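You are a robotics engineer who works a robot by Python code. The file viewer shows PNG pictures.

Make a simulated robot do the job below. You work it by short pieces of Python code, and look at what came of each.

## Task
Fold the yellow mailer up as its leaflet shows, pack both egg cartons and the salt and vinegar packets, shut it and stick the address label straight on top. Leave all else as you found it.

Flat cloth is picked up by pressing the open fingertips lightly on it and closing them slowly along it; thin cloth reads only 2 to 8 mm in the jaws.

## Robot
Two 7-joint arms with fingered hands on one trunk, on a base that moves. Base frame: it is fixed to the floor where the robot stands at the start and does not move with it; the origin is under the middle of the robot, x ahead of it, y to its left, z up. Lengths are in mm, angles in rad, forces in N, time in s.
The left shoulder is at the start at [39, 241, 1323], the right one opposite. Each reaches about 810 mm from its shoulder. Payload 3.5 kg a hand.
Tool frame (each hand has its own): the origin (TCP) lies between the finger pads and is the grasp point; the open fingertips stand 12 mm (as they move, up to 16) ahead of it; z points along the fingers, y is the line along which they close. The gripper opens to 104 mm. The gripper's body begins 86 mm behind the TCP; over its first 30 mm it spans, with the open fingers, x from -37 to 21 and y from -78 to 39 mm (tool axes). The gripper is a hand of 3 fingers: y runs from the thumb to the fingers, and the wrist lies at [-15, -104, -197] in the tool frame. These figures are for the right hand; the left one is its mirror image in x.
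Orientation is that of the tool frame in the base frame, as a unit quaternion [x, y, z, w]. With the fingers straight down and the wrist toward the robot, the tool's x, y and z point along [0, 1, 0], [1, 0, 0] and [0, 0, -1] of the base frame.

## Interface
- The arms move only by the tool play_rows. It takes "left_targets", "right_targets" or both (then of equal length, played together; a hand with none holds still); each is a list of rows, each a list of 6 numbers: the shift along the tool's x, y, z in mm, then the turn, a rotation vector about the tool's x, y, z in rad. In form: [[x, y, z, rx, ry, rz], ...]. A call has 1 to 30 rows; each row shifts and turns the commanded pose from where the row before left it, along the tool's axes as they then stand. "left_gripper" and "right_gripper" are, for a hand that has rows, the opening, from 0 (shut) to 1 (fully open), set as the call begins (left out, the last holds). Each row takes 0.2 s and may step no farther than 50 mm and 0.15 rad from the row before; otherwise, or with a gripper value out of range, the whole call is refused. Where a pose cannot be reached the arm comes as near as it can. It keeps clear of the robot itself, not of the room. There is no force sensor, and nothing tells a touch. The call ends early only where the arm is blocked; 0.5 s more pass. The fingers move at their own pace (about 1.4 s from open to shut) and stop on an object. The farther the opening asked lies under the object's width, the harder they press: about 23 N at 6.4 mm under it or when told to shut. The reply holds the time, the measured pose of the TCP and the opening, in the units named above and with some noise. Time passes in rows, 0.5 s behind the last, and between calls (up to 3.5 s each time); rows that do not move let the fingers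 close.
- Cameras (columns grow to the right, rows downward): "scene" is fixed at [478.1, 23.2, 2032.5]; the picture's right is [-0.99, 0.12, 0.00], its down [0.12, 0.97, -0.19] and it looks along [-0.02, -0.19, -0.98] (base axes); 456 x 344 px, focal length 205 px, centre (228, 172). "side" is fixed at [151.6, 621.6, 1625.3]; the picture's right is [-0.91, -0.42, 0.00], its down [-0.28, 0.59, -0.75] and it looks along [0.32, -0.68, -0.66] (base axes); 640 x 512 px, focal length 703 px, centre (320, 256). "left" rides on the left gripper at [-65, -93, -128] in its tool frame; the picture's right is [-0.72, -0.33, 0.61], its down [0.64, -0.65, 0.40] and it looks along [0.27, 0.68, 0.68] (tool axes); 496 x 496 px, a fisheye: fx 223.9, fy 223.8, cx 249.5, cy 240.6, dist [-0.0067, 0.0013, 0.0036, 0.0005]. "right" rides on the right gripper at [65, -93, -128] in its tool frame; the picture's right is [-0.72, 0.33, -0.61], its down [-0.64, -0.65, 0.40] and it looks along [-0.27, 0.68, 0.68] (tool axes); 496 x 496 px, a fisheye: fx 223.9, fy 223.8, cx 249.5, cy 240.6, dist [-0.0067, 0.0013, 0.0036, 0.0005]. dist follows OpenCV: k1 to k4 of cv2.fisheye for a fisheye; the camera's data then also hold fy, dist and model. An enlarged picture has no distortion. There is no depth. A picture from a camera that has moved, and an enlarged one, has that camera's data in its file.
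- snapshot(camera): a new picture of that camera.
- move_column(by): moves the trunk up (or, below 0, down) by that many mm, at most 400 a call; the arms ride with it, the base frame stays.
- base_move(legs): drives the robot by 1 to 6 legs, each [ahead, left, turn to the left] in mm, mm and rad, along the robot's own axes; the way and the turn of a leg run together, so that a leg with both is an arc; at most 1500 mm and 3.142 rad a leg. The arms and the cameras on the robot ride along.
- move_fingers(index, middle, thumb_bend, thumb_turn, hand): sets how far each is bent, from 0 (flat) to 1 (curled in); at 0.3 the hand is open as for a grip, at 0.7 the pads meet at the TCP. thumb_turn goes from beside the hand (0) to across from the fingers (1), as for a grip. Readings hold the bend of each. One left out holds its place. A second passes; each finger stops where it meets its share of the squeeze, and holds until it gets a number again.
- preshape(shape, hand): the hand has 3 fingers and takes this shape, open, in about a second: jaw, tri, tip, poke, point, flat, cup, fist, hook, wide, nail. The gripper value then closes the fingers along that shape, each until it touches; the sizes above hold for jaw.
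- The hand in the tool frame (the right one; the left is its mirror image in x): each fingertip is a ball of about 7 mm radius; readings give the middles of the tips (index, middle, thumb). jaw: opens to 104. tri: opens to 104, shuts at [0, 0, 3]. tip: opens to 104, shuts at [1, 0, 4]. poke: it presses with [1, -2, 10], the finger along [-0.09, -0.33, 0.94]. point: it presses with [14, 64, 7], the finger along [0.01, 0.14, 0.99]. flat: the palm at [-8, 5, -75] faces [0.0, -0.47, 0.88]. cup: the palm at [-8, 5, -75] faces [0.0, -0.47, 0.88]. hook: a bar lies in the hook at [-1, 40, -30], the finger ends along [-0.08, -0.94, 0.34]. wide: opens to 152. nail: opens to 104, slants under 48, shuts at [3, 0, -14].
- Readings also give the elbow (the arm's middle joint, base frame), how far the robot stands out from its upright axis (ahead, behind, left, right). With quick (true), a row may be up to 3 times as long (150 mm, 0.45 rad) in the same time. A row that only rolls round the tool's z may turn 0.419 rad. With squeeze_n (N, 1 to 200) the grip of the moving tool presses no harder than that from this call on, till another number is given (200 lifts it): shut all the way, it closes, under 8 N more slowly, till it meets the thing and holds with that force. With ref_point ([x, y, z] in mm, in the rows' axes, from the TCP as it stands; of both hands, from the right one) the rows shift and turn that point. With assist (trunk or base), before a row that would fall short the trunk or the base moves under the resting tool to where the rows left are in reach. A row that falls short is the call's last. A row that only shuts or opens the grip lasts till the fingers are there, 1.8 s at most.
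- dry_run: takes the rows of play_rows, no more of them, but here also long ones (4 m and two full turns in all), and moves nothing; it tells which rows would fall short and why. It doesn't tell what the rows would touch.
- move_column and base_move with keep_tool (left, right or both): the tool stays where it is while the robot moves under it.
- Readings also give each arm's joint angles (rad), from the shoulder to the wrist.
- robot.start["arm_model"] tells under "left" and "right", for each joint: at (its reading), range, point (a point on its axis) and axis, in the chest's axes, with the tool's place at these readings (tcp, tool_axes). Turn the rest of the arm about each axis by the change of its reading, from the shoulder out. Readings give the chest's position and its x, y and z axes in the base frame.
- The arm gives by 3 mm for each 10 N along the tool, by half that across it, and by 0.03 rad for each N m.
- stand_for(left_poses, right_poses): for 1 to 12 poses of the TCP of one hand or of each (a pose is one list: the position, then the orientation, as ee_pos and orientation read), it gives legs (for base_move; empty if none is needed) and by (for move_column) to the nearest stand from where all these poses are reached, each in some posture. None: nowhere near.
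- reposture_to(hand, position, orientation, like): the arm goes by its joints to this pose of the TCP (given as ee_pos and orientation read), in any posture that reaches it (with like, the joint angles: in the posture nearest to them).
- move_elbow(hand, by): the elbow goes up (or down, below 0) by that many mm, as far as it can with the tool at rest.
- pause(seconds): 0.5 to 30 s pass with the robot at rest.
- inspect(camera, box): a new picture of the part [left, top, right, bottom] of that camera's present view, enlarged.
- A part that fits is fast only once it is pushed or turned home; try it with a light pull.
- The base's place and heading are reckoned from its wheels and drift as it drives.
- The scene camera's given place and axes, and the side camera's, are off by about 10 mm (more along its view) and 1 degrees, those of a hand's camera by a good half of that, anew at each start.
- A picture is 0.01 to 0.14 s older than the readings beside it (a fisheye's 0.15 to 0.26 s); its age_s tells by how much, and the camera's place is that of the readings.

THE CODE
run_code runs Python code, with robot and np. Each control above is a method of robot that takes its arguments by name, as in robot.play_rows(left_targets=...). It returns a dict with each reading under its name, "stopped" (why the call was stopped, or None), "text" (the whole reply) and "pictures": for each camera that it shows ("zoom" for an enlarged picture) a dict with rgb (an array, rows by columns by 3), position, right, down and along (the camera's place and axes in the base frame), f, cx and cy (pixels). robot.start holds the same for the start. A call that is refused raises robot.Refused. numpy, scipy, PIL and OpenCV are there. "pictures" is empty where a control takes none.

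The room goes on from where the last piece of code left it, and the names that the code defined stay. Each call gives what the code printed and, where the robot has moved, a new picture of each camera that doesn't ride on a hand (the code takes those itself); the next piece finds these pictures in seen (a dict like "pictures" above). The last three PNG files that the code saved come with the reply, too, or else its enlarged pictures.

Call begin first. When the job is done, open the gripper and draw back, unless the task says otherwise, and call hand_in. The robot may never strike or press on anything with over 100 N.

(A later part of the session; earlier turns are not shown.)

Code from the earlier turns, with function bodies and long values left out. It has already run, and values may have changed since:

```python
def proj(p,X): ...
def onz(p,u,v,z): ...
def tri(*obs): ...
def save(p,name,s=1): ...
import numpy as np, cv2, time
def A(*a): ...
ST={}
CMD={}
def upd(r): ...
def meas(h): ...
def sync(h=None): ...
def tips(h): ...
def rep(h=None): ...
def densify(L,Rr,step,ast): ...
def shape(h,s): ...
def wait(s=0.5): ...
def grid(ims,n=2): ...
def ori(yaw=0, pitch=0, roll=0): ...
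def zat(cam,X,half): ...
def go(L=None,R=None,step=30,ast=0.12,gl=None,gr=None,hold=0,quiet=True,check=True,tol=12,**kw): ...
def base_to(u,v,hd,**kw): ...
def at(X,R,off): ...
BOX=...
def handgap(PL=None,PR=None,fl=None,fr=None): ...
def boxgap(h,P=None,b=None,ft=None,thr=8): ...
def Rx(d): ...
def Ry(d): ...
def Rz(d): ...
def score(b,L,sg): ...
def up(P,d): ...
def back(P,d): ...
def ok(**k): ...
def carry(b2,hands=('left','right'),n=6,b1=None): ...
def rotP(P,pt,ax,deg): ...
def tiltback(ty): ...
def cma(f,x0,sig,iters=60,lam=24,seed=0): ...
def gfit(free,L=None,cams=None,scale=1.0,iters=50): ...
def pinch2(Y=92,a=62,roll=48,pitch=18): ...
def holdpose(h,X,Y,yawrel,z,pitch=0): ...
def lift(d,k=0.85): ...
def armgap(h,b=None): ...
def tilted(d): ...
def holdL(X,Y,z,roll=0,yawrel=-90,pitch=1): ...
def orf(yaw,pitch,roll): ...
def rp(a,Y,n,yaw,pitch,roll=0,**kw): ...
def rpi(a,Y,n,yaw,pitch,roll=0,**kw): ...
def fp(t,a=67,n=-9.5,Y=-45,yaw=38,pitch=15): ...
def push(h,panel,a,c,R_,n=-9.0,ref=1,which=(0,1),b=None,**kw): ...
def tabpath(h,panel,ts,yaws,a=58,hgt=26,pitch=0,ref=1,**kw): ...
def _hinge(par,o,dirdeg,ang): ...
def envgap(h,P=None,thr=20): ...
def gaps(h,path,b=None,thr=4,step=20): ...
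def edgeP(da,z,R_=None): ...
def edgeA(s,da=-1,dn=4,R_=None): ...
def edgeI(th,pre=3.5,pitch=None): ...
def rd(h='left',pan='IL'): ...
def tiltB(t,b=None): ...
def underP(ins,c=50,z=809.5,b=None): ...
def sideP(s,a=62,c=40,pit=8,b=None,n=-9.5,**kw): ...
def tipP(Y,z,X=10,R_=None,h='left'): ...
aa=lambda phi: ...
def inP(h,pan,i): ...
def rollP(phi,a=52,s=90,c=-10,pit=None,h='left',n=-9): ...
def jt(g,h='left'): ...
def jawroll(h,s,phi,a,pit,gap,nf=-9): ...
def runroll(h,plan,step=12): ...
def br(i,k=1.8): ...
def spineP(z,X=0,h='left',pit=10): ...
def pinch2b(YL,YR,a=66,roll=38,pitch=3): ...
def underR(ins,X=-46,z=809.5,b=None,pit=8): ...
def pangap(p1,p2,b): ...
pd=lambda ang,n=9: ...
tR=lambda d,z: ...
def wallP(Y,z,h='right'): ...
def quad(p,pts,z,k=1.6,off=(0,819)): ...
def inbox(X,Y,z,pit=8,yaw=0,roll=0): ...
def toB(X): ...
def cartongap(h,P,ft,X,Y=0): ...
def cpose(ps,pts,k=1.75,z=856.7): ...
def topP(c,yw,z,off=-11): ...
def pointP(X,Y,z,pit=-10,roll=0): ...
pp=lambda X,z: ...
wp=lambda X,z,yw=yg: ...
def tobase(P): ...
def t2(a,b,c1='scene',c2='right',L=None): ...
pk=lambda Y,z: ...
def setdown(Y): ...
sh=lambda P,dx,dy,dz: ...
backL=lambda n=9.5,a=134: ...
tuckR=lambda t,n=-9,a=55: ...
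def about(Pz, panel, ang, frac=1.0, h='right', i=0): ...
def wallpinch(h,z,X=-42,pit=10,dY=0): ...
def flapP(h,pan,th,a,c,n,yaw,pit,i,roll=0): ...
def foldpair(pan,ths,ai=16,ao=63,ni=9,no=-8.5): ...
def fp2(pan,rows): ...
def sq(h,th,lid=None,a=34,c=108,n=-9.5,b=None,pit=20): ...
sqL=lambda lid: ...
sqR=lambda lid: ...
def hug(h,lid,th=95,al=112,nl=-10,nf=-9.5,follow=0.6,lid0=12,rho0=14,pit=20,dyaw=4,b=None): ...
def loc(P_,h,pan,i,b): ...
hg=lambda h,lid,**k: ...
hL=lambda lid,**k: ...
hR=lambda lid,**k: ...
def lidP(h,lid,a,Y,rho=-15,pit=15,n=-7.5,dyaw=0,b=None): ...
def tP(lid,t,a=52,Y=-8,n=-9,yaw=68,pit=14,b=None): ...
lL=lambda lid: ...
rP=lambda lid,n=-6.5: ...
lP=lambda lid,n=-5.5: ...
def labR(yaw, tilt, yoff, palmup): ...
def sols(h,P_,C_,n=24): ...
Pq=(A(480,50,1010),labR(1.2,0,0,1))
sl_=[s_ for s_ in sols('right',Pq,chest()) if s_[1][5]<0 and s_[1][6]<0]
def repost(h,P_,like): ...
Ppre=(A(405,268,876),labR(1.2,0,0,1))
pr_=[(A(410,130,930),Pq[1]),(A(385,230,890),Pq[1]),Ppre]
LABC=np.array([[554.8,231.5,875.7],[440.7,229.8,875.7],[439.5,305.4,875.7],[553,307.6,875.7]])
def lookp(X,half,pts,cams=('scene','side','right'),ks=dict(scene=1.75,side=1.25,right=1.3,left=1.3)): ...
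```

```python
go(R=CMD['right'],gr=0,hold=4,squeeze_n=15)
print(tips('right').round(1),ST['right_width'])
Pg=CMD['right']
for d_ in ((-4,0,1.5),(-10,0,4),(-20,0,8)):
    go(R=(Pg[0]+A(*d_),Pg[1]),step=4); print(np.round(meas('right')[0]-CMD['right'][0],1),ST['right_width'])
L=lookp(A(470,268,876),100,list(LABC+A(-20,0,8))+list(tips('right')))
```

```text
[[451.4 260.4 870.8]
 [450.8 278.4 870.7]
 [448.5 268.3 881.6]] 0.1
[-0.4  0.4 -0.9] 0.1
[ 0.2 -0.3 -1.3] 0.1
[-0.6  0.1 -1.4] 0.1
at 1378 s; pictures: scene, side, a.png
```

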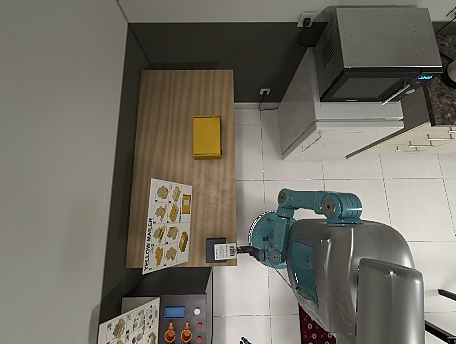

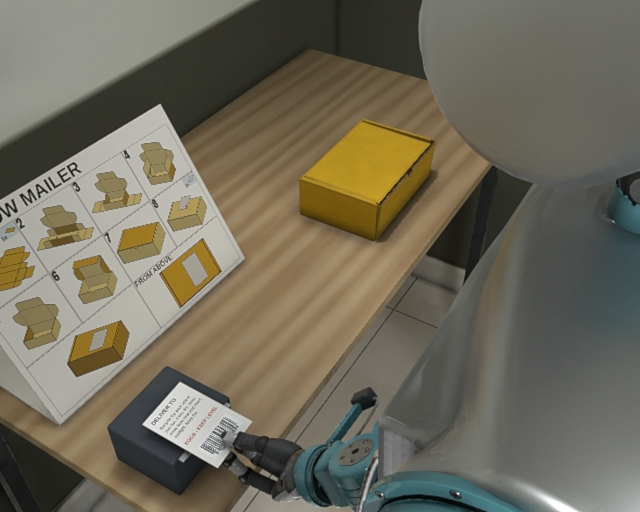

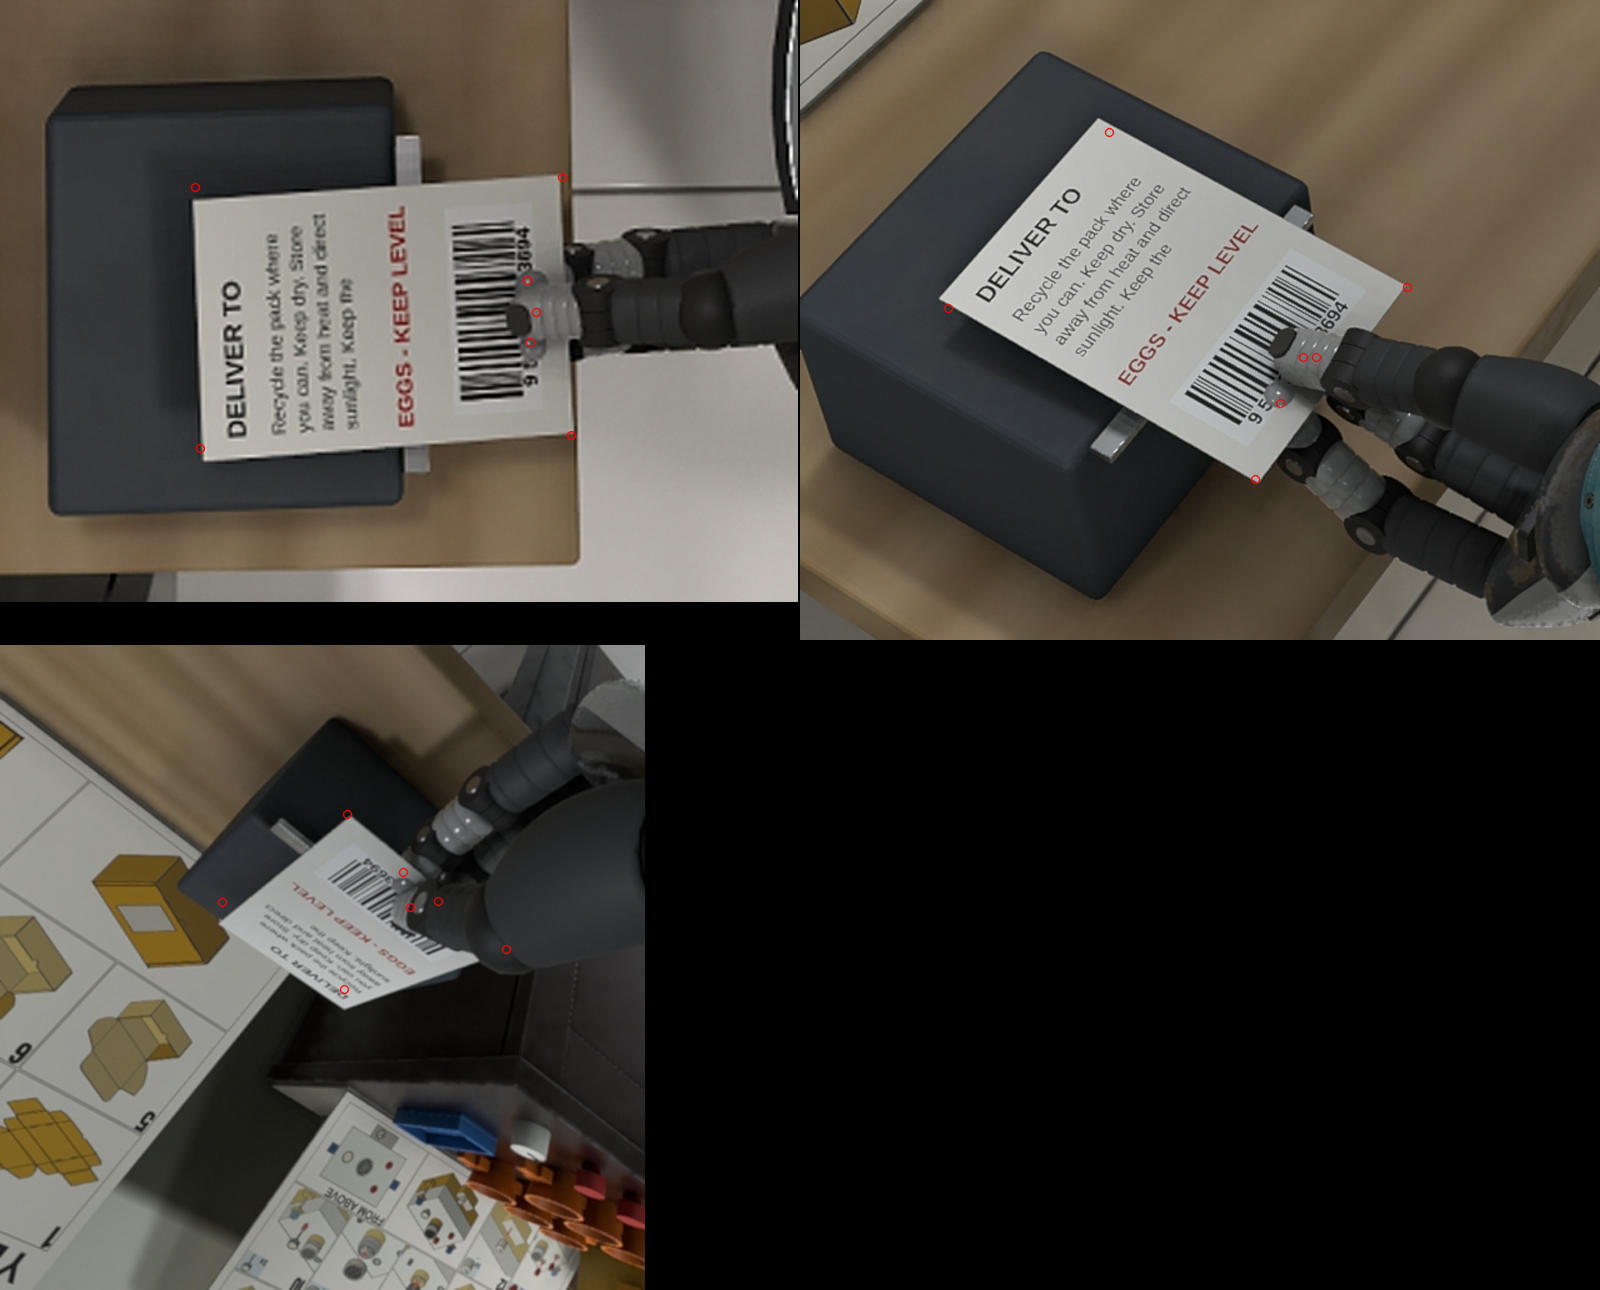

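```python
go(R=[(CMD['right'][0]+A(-5,0,30),Pg[1]),(A(440,170,965),Pg[1])],step=18)
L=lookp(meas('right')[0]+A(40,0,0),100,list(tips('right')))
base_to(90,-200,0)
print(np.round(meas('left')[0]),np.round(meas('right')[0]),ST['right_width'])
```

```text
None [  86.9 -182.3    0.3] []
[ 400.  150. 1009.] [ 487. -307.  964.] 0.1
at 1387 s; pictures: scene, side, a.png
```

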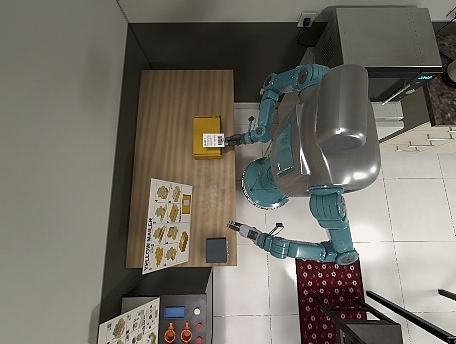

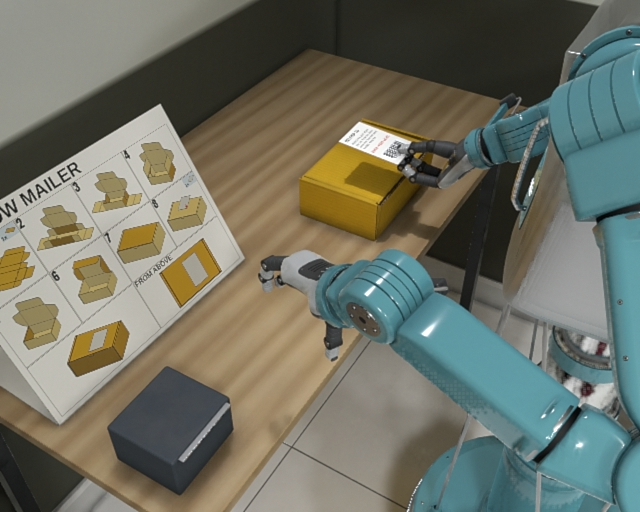

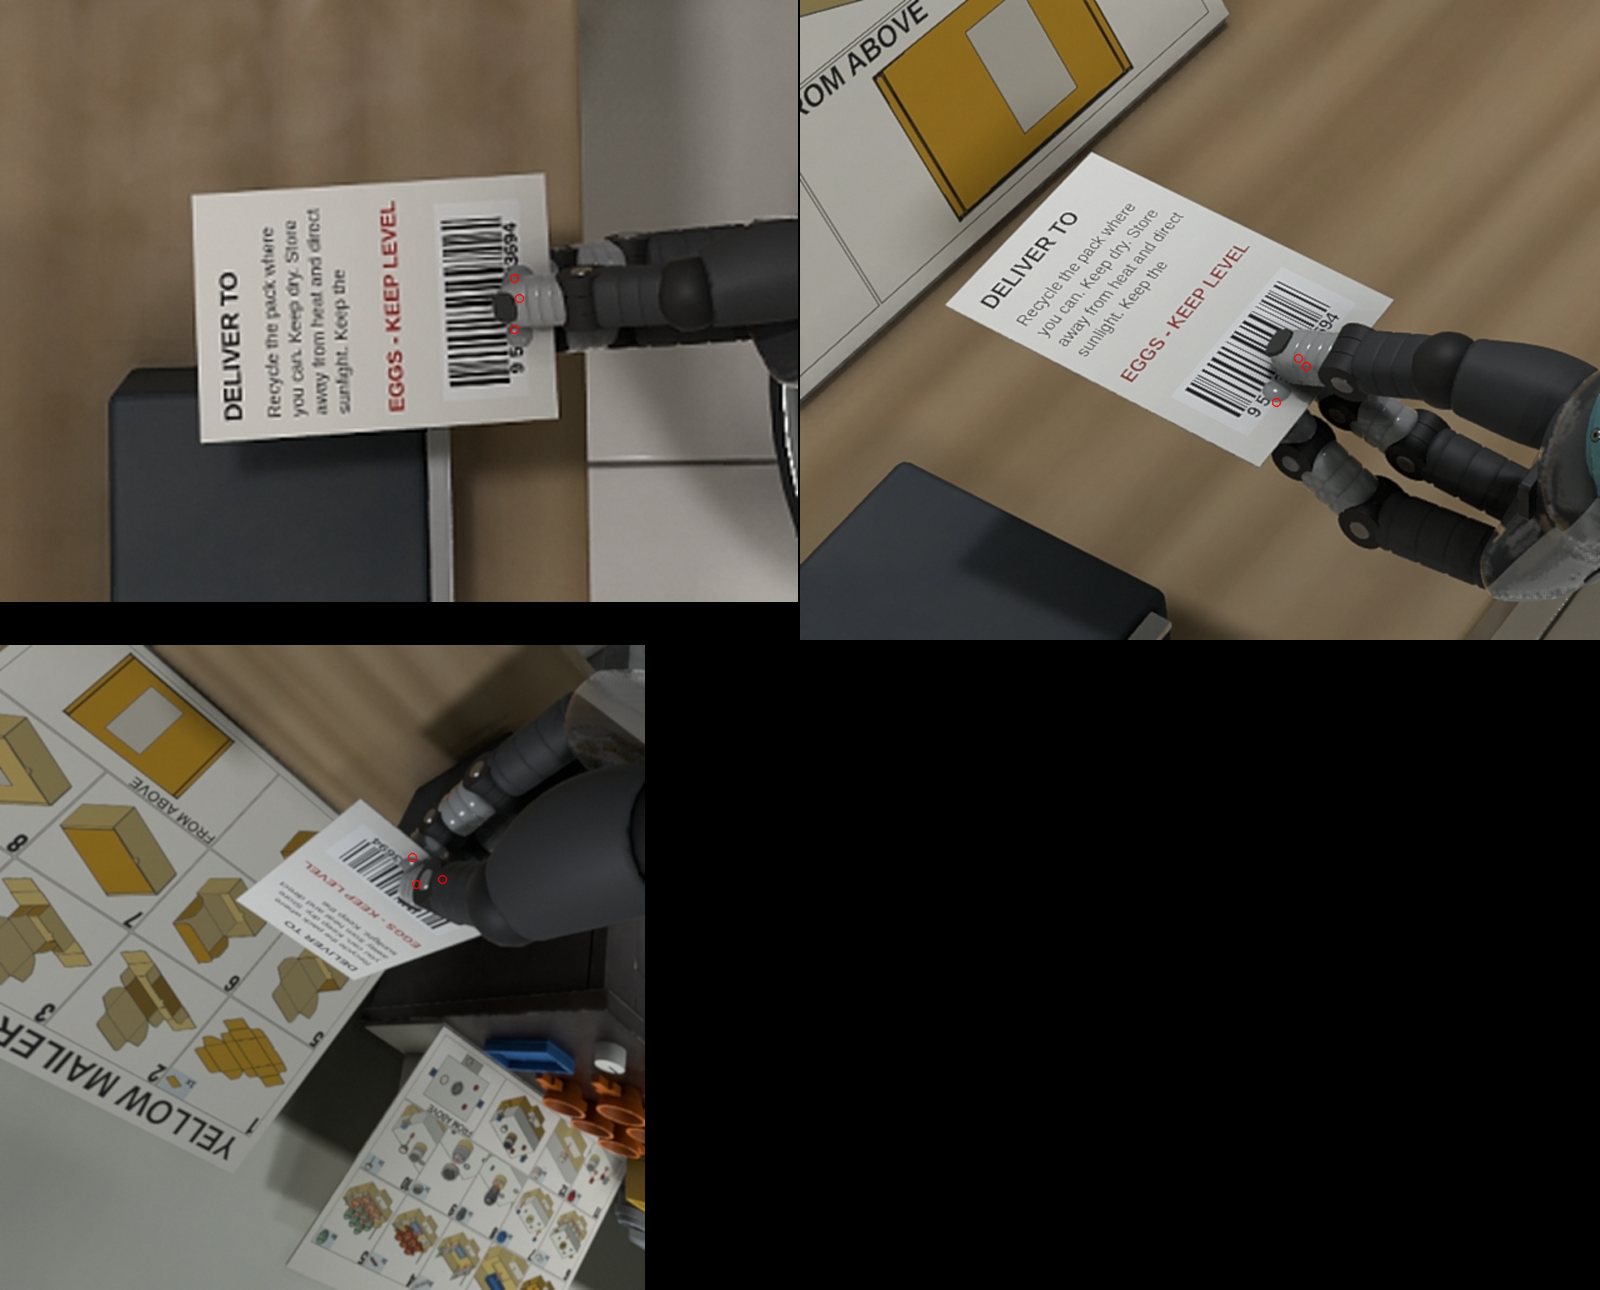

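```python
base_to(108,-245,0)
print(np.round(meas('left')[0]),np.round(meas('right')[0]),ST['right_width'])
Xc=A(570,-375,915)
def big(X,half,k=(2.1,1.5)):
    pa=zat('scene',X,half); pb=zat('side',X,half); pa['k']=k[0]; pb['k']=k[1]
    ia=cv2.resize(pa['rgb'],None,fx=k[0],fy=k[0],interpolation=cv2.INTER_CUBIC); ib=cv2.resize(pb['rgb'],None,fx=k[1],fy=k[1],interpolation=cv2.INTER_CUBIC)
    W_=max(ia.shape[1],ib.shape[1]); save(grid([ia,ib],2),'a.png'); pa['off']=(0,0); pb['off']=(W_,0); return pa,pb
def tri2(pp,a,b):
    pa,pb=pp; f_=lambda p_,q:(p_,(q[0]-p_['off'][0]+.5)/p_['k']-.5,(q[1]+.5)/p_['k']-.5)
    return tri(f_(pa,a),f_(pb,b))
PP=big(Xc,150); print(PP[1]['off'])
```

```text
None [ 110.2 -243.9    0.2] []
[ 423.   87. 1009.] [ 510. -369.  963.] 0.1
(960, 0)
at 1390 s; pictures: scene, side, a.png
```

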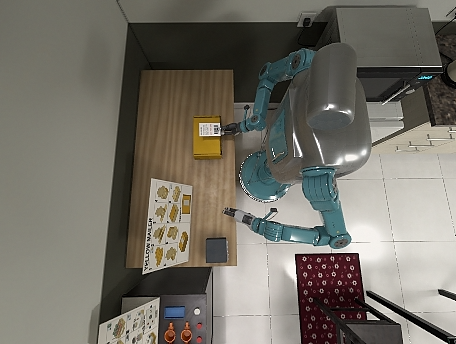

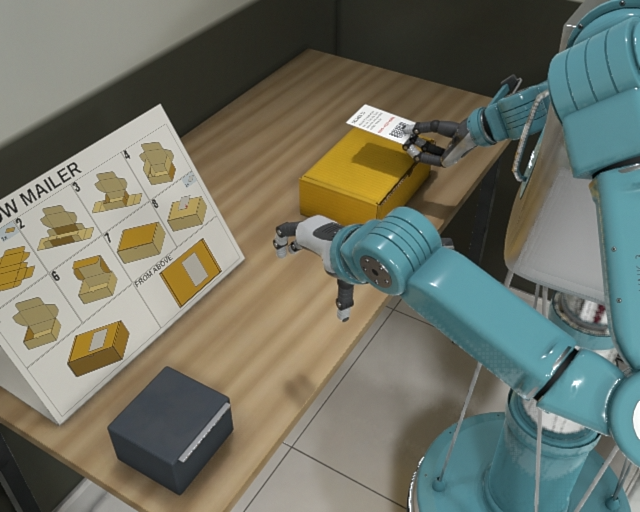

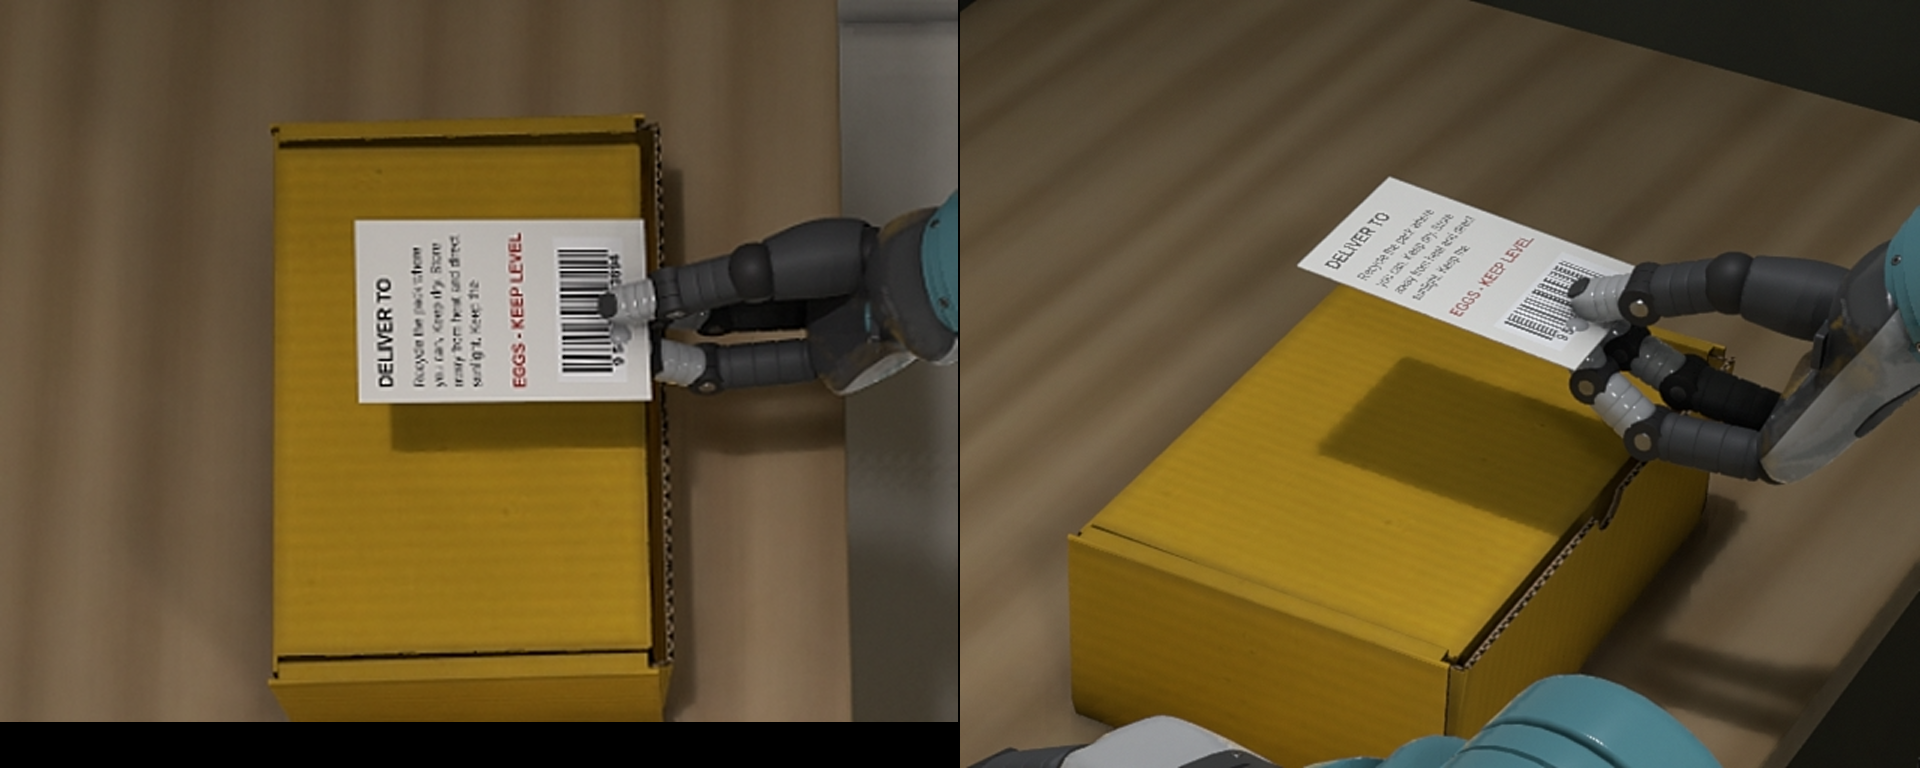

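```python
LC=np.array([[57,-38,0],[-57,-38,0],[-57,38,0],[57,38,0.]])  # far-right, near-right, near-left, far-left
def pix(p_,q): return ((q[0]-p_['off'][0]+.5)/p_['k']-.5,(q[1]-p_['off'][1]+.5)/p_['k']-.5)
def fitlab(obs_,x0):
    def rs(x_):
        Rq_=Rz(x_[3])@Ry(x_[4])@Rx(x_[5]); o=[]
        for p_,i_,q in obs_: o+=list(np.ravel(proj(p_,x_[:3]+Rq_@LC[i_]))[:2]-np.array(pix(p_,q)))
        return np.array(o)
    from scipy.optimize import least_squares as lsq
    r_=lsq(rs,np.array(x0,float)); x_=r_.x; print('label',x_.round(2),'res',np.abs(r_.fun).max().round(2))
    return x_[:3],Rz(x_[3])@Ry(x_[4])@Rx(x_[5])
pa,pb=PP
lab_=fitlab([(pa,0,(354,220)),(pa,1,(643,219)),(pa,2,(652,400)),(pa,3,(360,402)),(pb,0,(1389,177)),(pb,3,(1298,265))],(560,-369,968,3,-5,0))
cr=np.array([onz(pa,*pix(pa,q),887.5) for q in ((271,127),(643,114),(659,668),(269,680))])
print(cr.round(1),cr.mean(0).round(1))
for a_,b_ in ((0,1),(3,2)): print('yaw',np.degrees(np.arctan2(*(cr[a_]-cr[b_])[[1,0]])).round(2))
for a_,b_ in ((3,0),(2,1)): print('yaw',(np.degrees(np.arctan2(*(cr[a_]-cr[b_])[[1,0]]))-90).round(2))
print({k:round(BOX[k],1) for k in ('u','v','yaw')}, tips('right').round(1))
p_,R_=meas('right'); print('label in tool',(R_.T@(lab_[0]-p_)).round(1))
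```

```text
label [ 558.04 -376.43  966.99    2.53   -6.15    0.19] res 0.45
[[ 664.7 -494.7  887.5]
 [ 505.3 -500.   887.5]
 [ 499.2 -252.8  887.5]
 [ 659.6 -248.8  887.5]] [ 582.2 -374.1  887.5]
yaw 1.88
yaw 1.42
yaw 1.18
yaw 1.41
{'u': 582.7, 'v': -374.2, 'yaw': 0.9} [[ 512.7 -374.   958. ]
 [ 513.5 -358.   957.9]
 [ 511.8 -368.3  968.2]]
label in tool [ 8.6 -3.8 48.2]
at 1390 s; pictures: none, as the robot has not moved
```

```python
BOX.update(u=582.3,v=-374.1,yaw=1.4,B=90.3,LID=90.6,T=89,F=86); Rb_=Rz(1.4)
def labtarget(tilt,dz):
    Rq_=Rz(BOX['yaw'])@Ry(tilt); far_=A(BOX['u'],BOX['v'],886.0+dz)+Rb_@A(57.2,-20.3,0)
    return far_-Rq_@A(57,0,0),Rq_
def toolfor(lab_now,lab_tgt,Pnow):
    dR=lab_tgt[1]@lab_now[1].T; return (lab_tgt[0]+dR@(Pnow[0]-lab_now[0]),dR@Pnow[1])
lt=labtarget(16,7); Pq=toolfor(lab_,lt,CMD['right'])
print(np.round(Pq[0],1),boxgap('right',Pq,BOX,thr=30),boxgap('right',up(Pq,-7),BOX,thr=30),ok(R=[up(Pq,25),Pq]))
go(R=[up(Pq,25),Pq],step=12,ast=.08)
PP=big(A(575,-390,900),125)
```

```text
[ 539.  -386.   923.3] [('F', 'middle1', 2), ('LID', 'middle1', 9), ('T', 'middle1', 9)] [('F', 'middle1', -4), ('LID', 'middle2', 4), ('T', 'middle2', 4)] ok
at 1395 s; pictures: scene, side, a.png
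```

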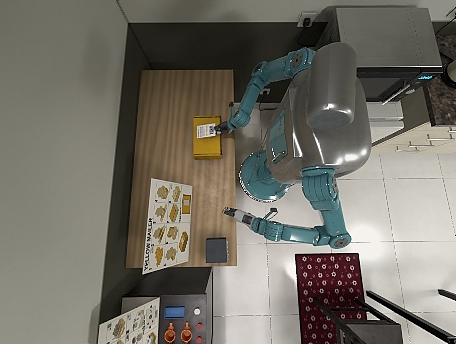

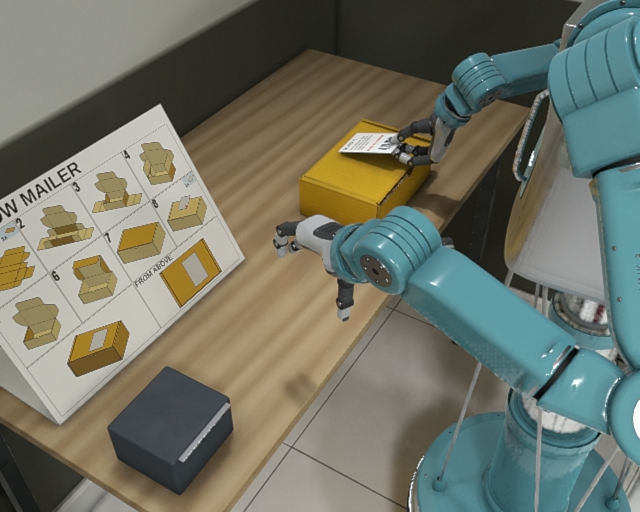

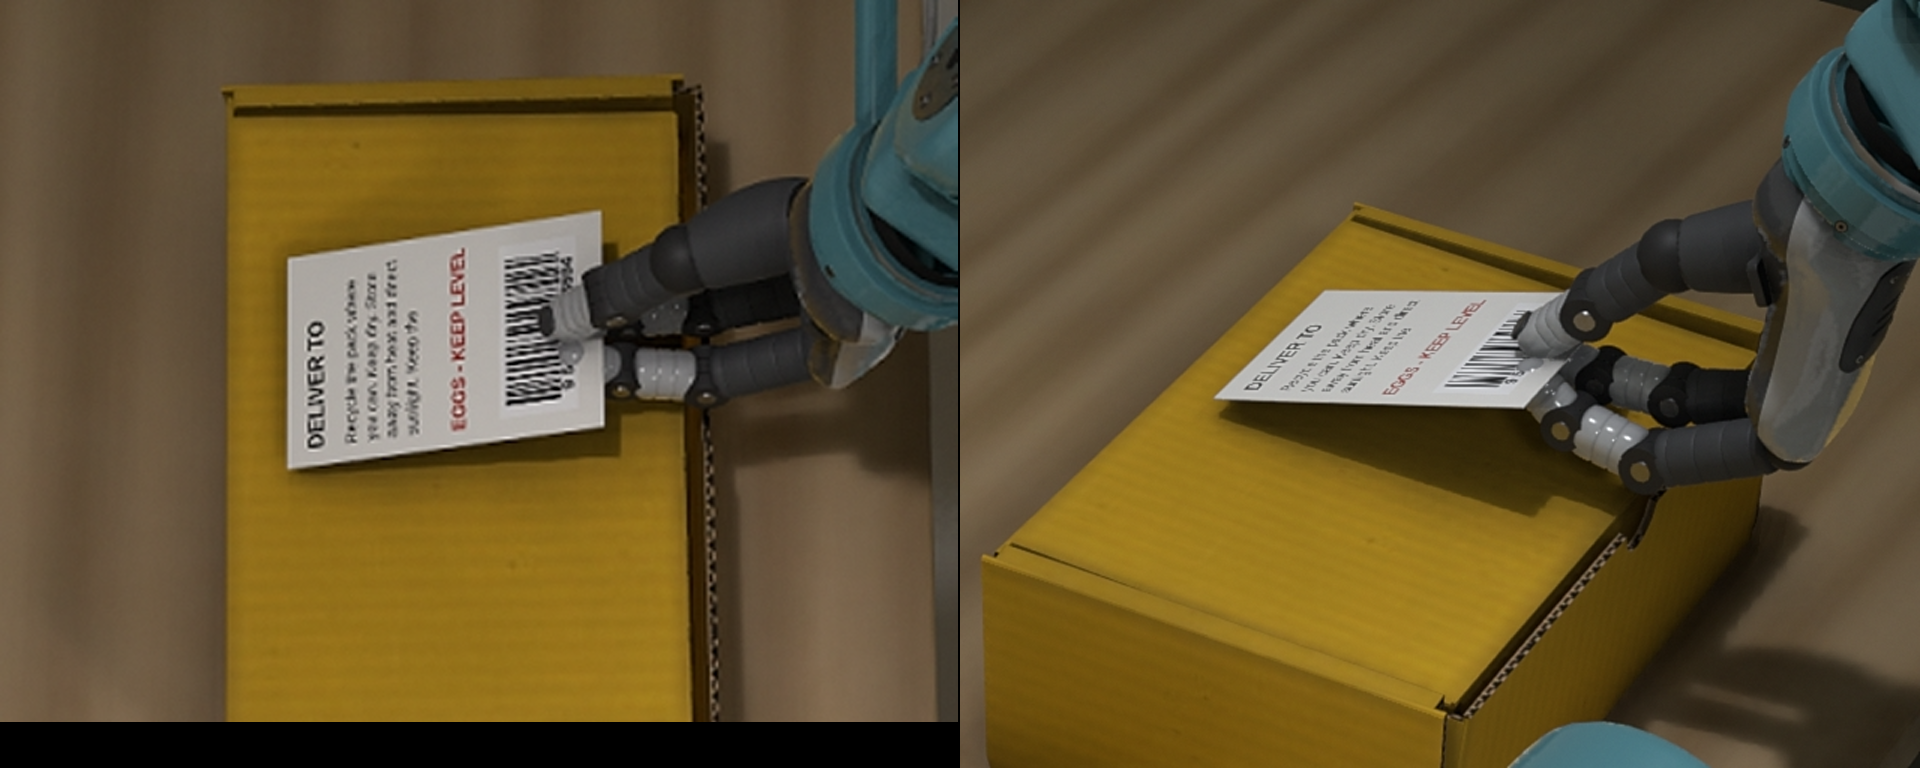

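```python
pa,pb=PP
lab_=fitlab([(pa,0,(288,258)),(pa,1,(601,210)),(pa,2,(604,427)),(pa,3,(288,468)),(pb,0,(1324,291)),(pb,3,(1214,399)),(pb,2,(1526,408))],(585,-394,908,1.4,16,0))
print('target',lt[0].round(1)); print('far edge',(lab_[0]+lab_[1]@LC[0]).round(1),(lab_[0]+lab_[1]@LC[3]).round(1))
print('knuckle',tri2(PP,(706,395),(1639,471)),tri2(PP,(623,390),(1561,431)))
```

```text
label [ 584.4  -392.13  909.88    1.17   16.61   -0.26] res 1.32
target [ 585.2 -394.3  908.7]
far edge [ 639.8 -429.   893.8] [ 638.2 -353.   893.4]
knuckle (array([ 496.72, -374.47,  903.43]), [0.1, 0.1]) (array([ 524.4 , -374.32,  908.71]), [0.0, 0.0])
at 1395 s; pictures: none, as the robot has not moved
```

```python
lt=labtarget(20,2.0); Pq=toolfor(lab_,lt,CMD['right'])
go(R=[up(Pq,5),Pq],step=4,ast=.04)
PP=big(A(590,-394,895),85)
```

```text
at 1399 s; pictures: scene, side, a.png
```

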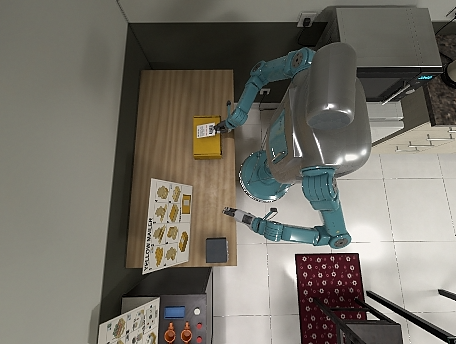

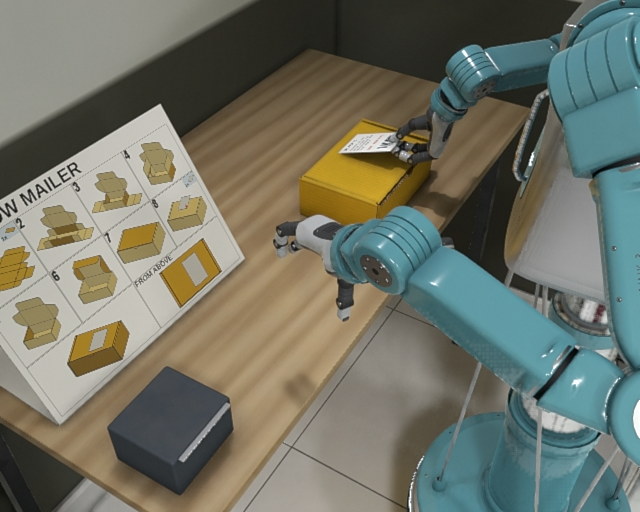

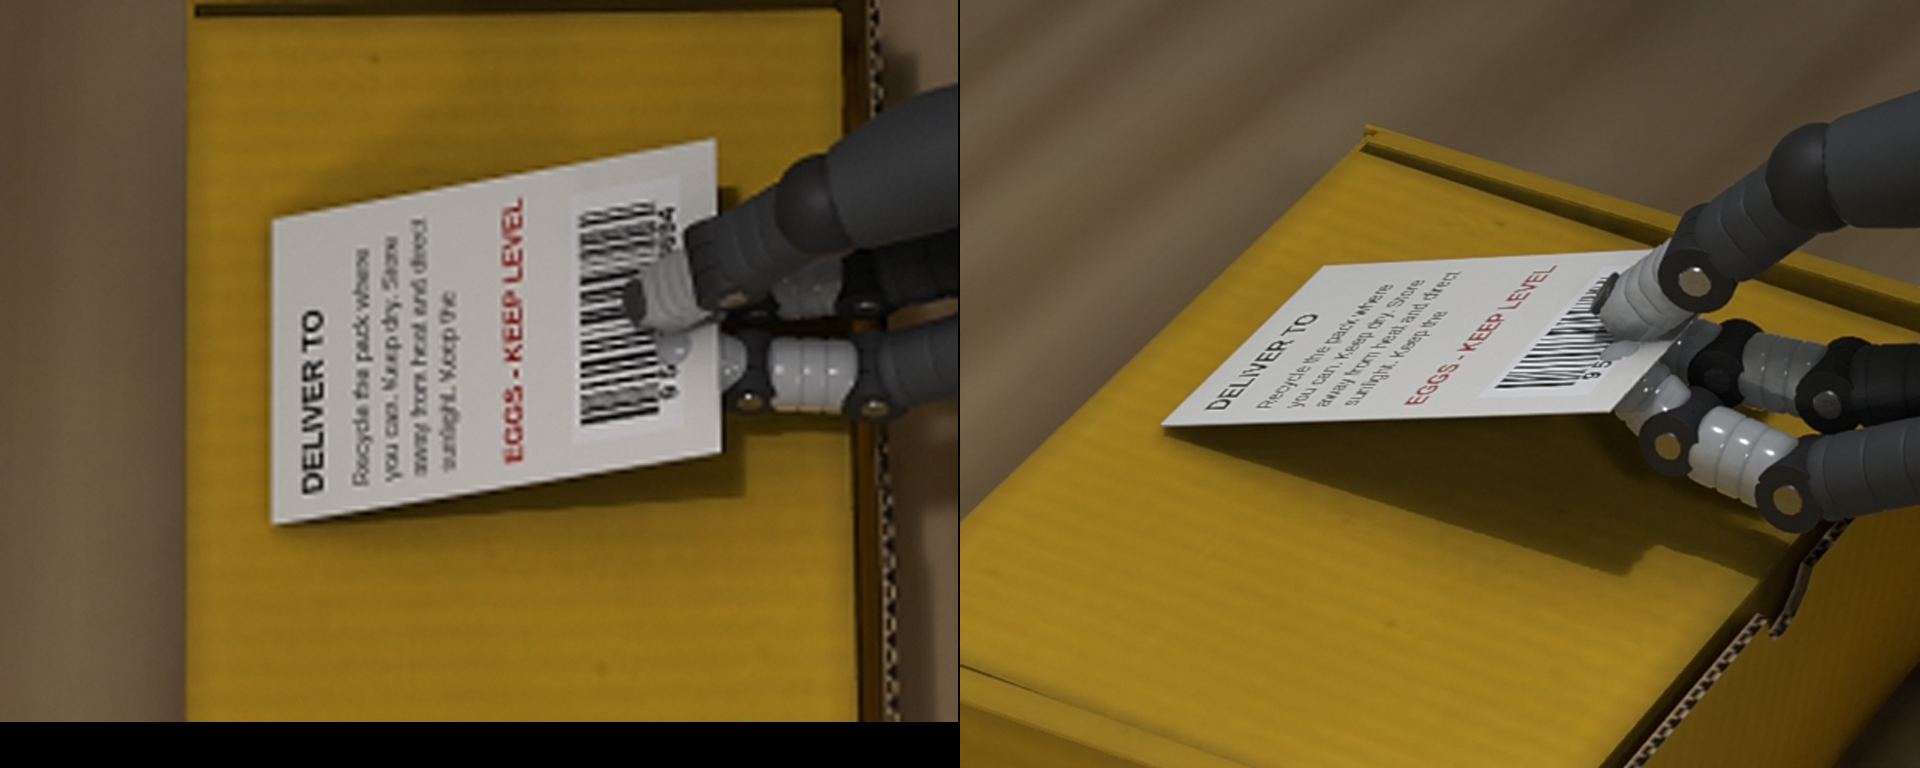

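```python
pa,pb=PP
lab_=fitlab([(pa,0,(272,220)),(pa,1,(716,138)),(pa,2,(722,452)),(pa,3,(272,524)),(pb,0,(1324,265)),(pb,3,(1161,427)),(pb,2,(1611,412))],(585,-394,908,1.4,20,0))
print('far edge in box',toB(lab_[0]+lab_[1]@LC[0]).round(1),toB(lab_[0]+lab_[1]@LC[3]).round(1))
print('back edge',toB(onz(pa,*pix(pa,(187,50)),886)).round(1),toB(onz(pa,*pix(pa,(187,700)),886)).round(1))
shape('left','flat'); wait(1)
print(np.round(ST['left_fingertips'],1))
ODO=A(0,9,0)  # reading = true + ODO
Xp=lab_[0]+lab_[1]@A(44,0,7)
for yw_ in (-55,-65,-75):
    Pl=at(Xp+ODO,Ry(24)@ori(yw_,6),np.array(ST['left_fingertips'])[1])
    tl=[(lab_[1].T@(Pl[0]+Pl[1]@np.array(t_)-ODO-lab_[0])).round() for t_ in ST['left_fingertips']]
    print(yw_,np.round(Pl[0]),tl,ok(L=[up(Pl,40),Pl]),handgap(Pl,CMD['right']),boxgap('left',Pl,BOX,thr=20))
```

```text
label [ 586.71 -395.4   908.02    1.02   20.08   -0.66] res 1.26
far edge in box [ 57.3 -59.8  87.1] [57.5 16.2 86.2]
back edge [  78.1 -104.8   84.2] [78.2 58.  84.2]
[[-10.9  93.1 -19.8]
 [ 10.9 107.  -20.1]
 [-41.8  56.2 -47. ]]
-55 [ 555. -306.  899.] [array([18., -1.,  7.]), array([44., -0.,  7.]), array([-28.,  14.,  34.])] ok (20, 'thumb', 'thumb') [('LID', 'middle2', 6)]
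-65 [ 568. -296.  893.] [array([18.,  4.,  7.]), array([44.,  0.,  7.]), array([-24.,  27.,  34.])] ok (28, 'thumb', 'thumb') [('LID', 'middle2', 6)]
-75 [ 583. -288.  886.] [array([19.,  8.,  7.]), array([44., -0.,  7.]), array([-18.,  38.,  33.])] ok (38, 'thumb', 'thumb') [('LID', 'middle2', 6)]
at 1403 s; pictures: scene, side
```

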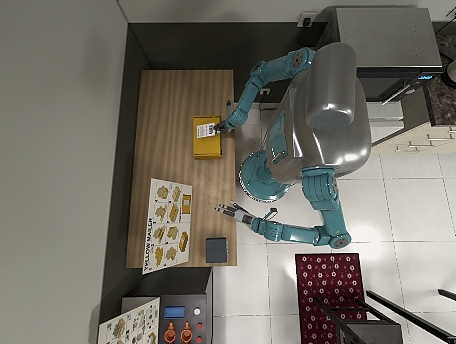

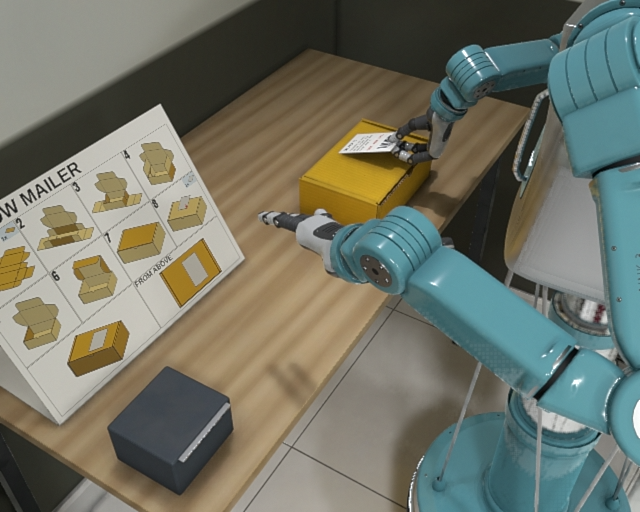

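```python
lt=labtarget(20,0.3); lt=(lt[0]+A(-.5,0,0),lt[1]); Pq=toolfor(lab_,lt,CMD['right']); print((Pq[0]-CMD['right'][0]).round(1))
go(R=Pq,step=2,ast=.02); lab_=lt
upd(robot.move_fingers(index=0.0,hand='left')); print(np.round(ST['left_fingertips'],1))
Xp=lab_[0]+lab_[1]@A(45,0,7)
Pl=at(Xp+ODO,Ry(32)@ori(-70,8),np.array(ST['left_fingertips'])[1])
print([(lab_[1].T@(Pl[0]+Pl[1]@np.array(t_)-ODO-lab_[0])).round() for t_ in ST['left_fingertips']],handgap(Pl,CMD['right']))
pl_=[(A(520,-120,990),ori(-55,12)),up(Pl,60),up(Pl,14)]
print(gaps('left',pl_,BOX,thr=25),ok(L=pl_))
dn=densify(pl_,None,20,.15); print(min(handgap(a_,CMD['right']) for a_ in dn['left']))
```

```text
[-0.8  0.8 -2.2]
[[-12.3  95.9 -24.6]
 [ 10.9 107.  -20.1]
 [-40.6  56.4 -46.3]]
[array([20.,  3., 15.]), array([45., -0.,  7.]), array([-16.,  34.,  40.])] (40, 'thumb', 'thumb')
{('LID', 'middle2'): 17} ok
(47, 'thumb', 'thumb')
at 1405 s; pictures: scene, side
```

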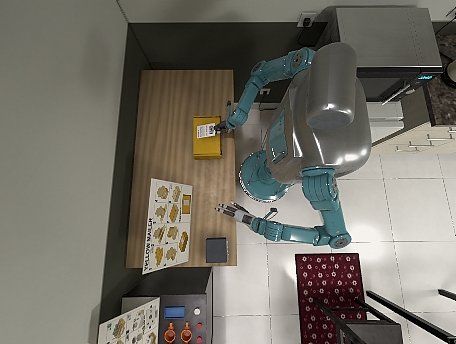

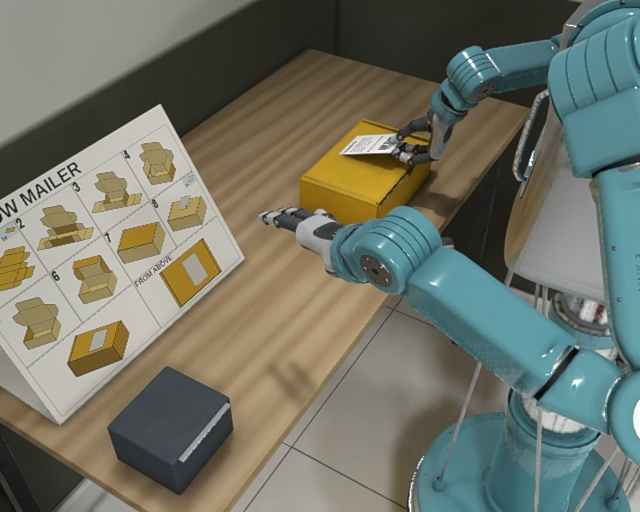

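```python
Pset=CMD['right']
go(R=up(Pset,4))
go(L=pl_,step=25)
print(np.round(meas('right')[0]-CMD['right'][0],1),np.round(meas('left')[0]-CMD['left'][0],1))
L=lookp(A(600,-394,900),100,[t_-ODO for t_ in tips('left')]+[lab_[0]+A(0,0,4)+lab_[1]@c_ for c_ in LC],cams=('scene','side','right','left'))
```

```text
[-1.9  2.   1. ] [-1.5 -0.2  0.8]
at 1409 s; pictures: scene, side, a.png
```

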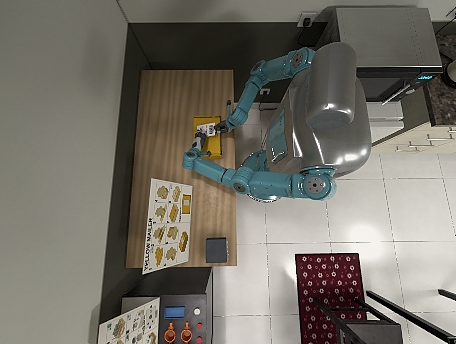

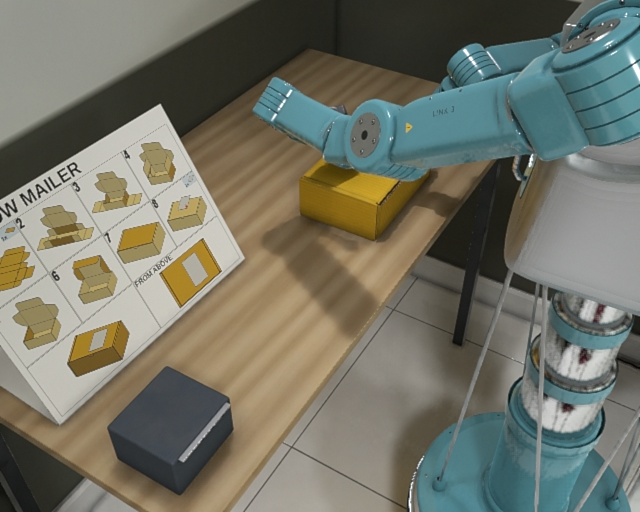

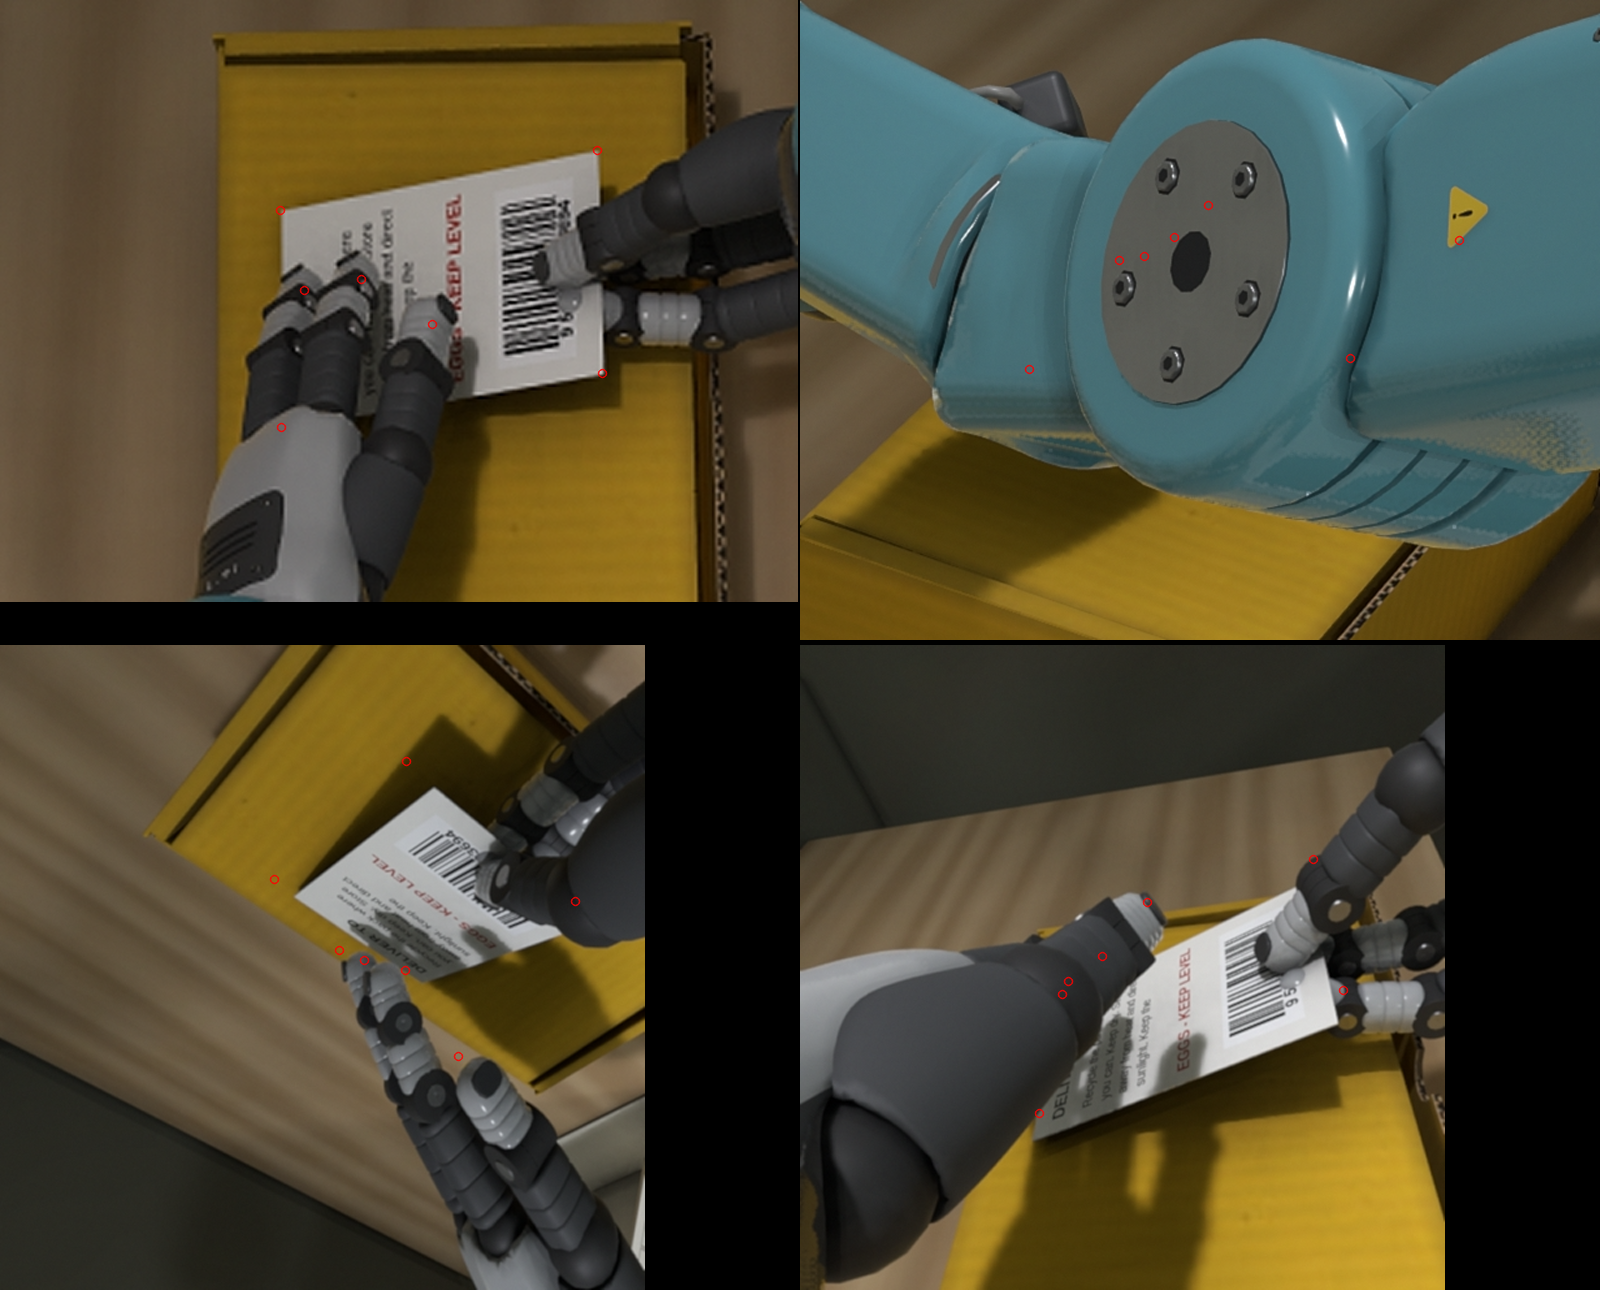

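```python
go(R=Pset,step=2)
Pl=(Pl[0]+A(-1.5,0,0),Pl[1])
for dz in (6,2,0,-2,-4):
    go(L=up(Pl,dz),step=4)
    print(dz,np.round(meas('left')[0]-CMD['left'][0],1),tips('left')[1].round(1),np.round(ST['left_fingertips'][1],1),np.round(meas('right')[0]-CMD['right'][0],1))
L=lookp(A(600,-394,900),100,[lab_[0]+lab_[1]@c_ for c_ in LC],cams=('scene','right'))
```

```text
6 [-1.5 -1.1  0.2] [ 627.7 -385.2  903.4] [ 10.9 107.  -20.1] [-1.5  1.7  0.6]
2 [-1.5 -0.7 -0.4] [ 627.6 -384.8  898.8] [ 10.9 107.  -20.1] [-1.5  1.7  0.6]
0 [-1.1 -0.8  0.4] [ 628.1 -385.   897.6] [ 10.9 107.  -20.1] [-1.4  1.7  0.6]
-2 [-0.8 -1.4  1.4] [ 628.5 -385.4  897.2] [ 10.9 107.  -20.1] [-1.5  1.6  0.6]
-4 [-1.4 -0.6 -0.3] [ 627.2 -385.9  895.3] [  9.4 107.8 -21. ] [-1.6  1.7  0.5]
at 1413 s; pictures: scene, side, a.png
```

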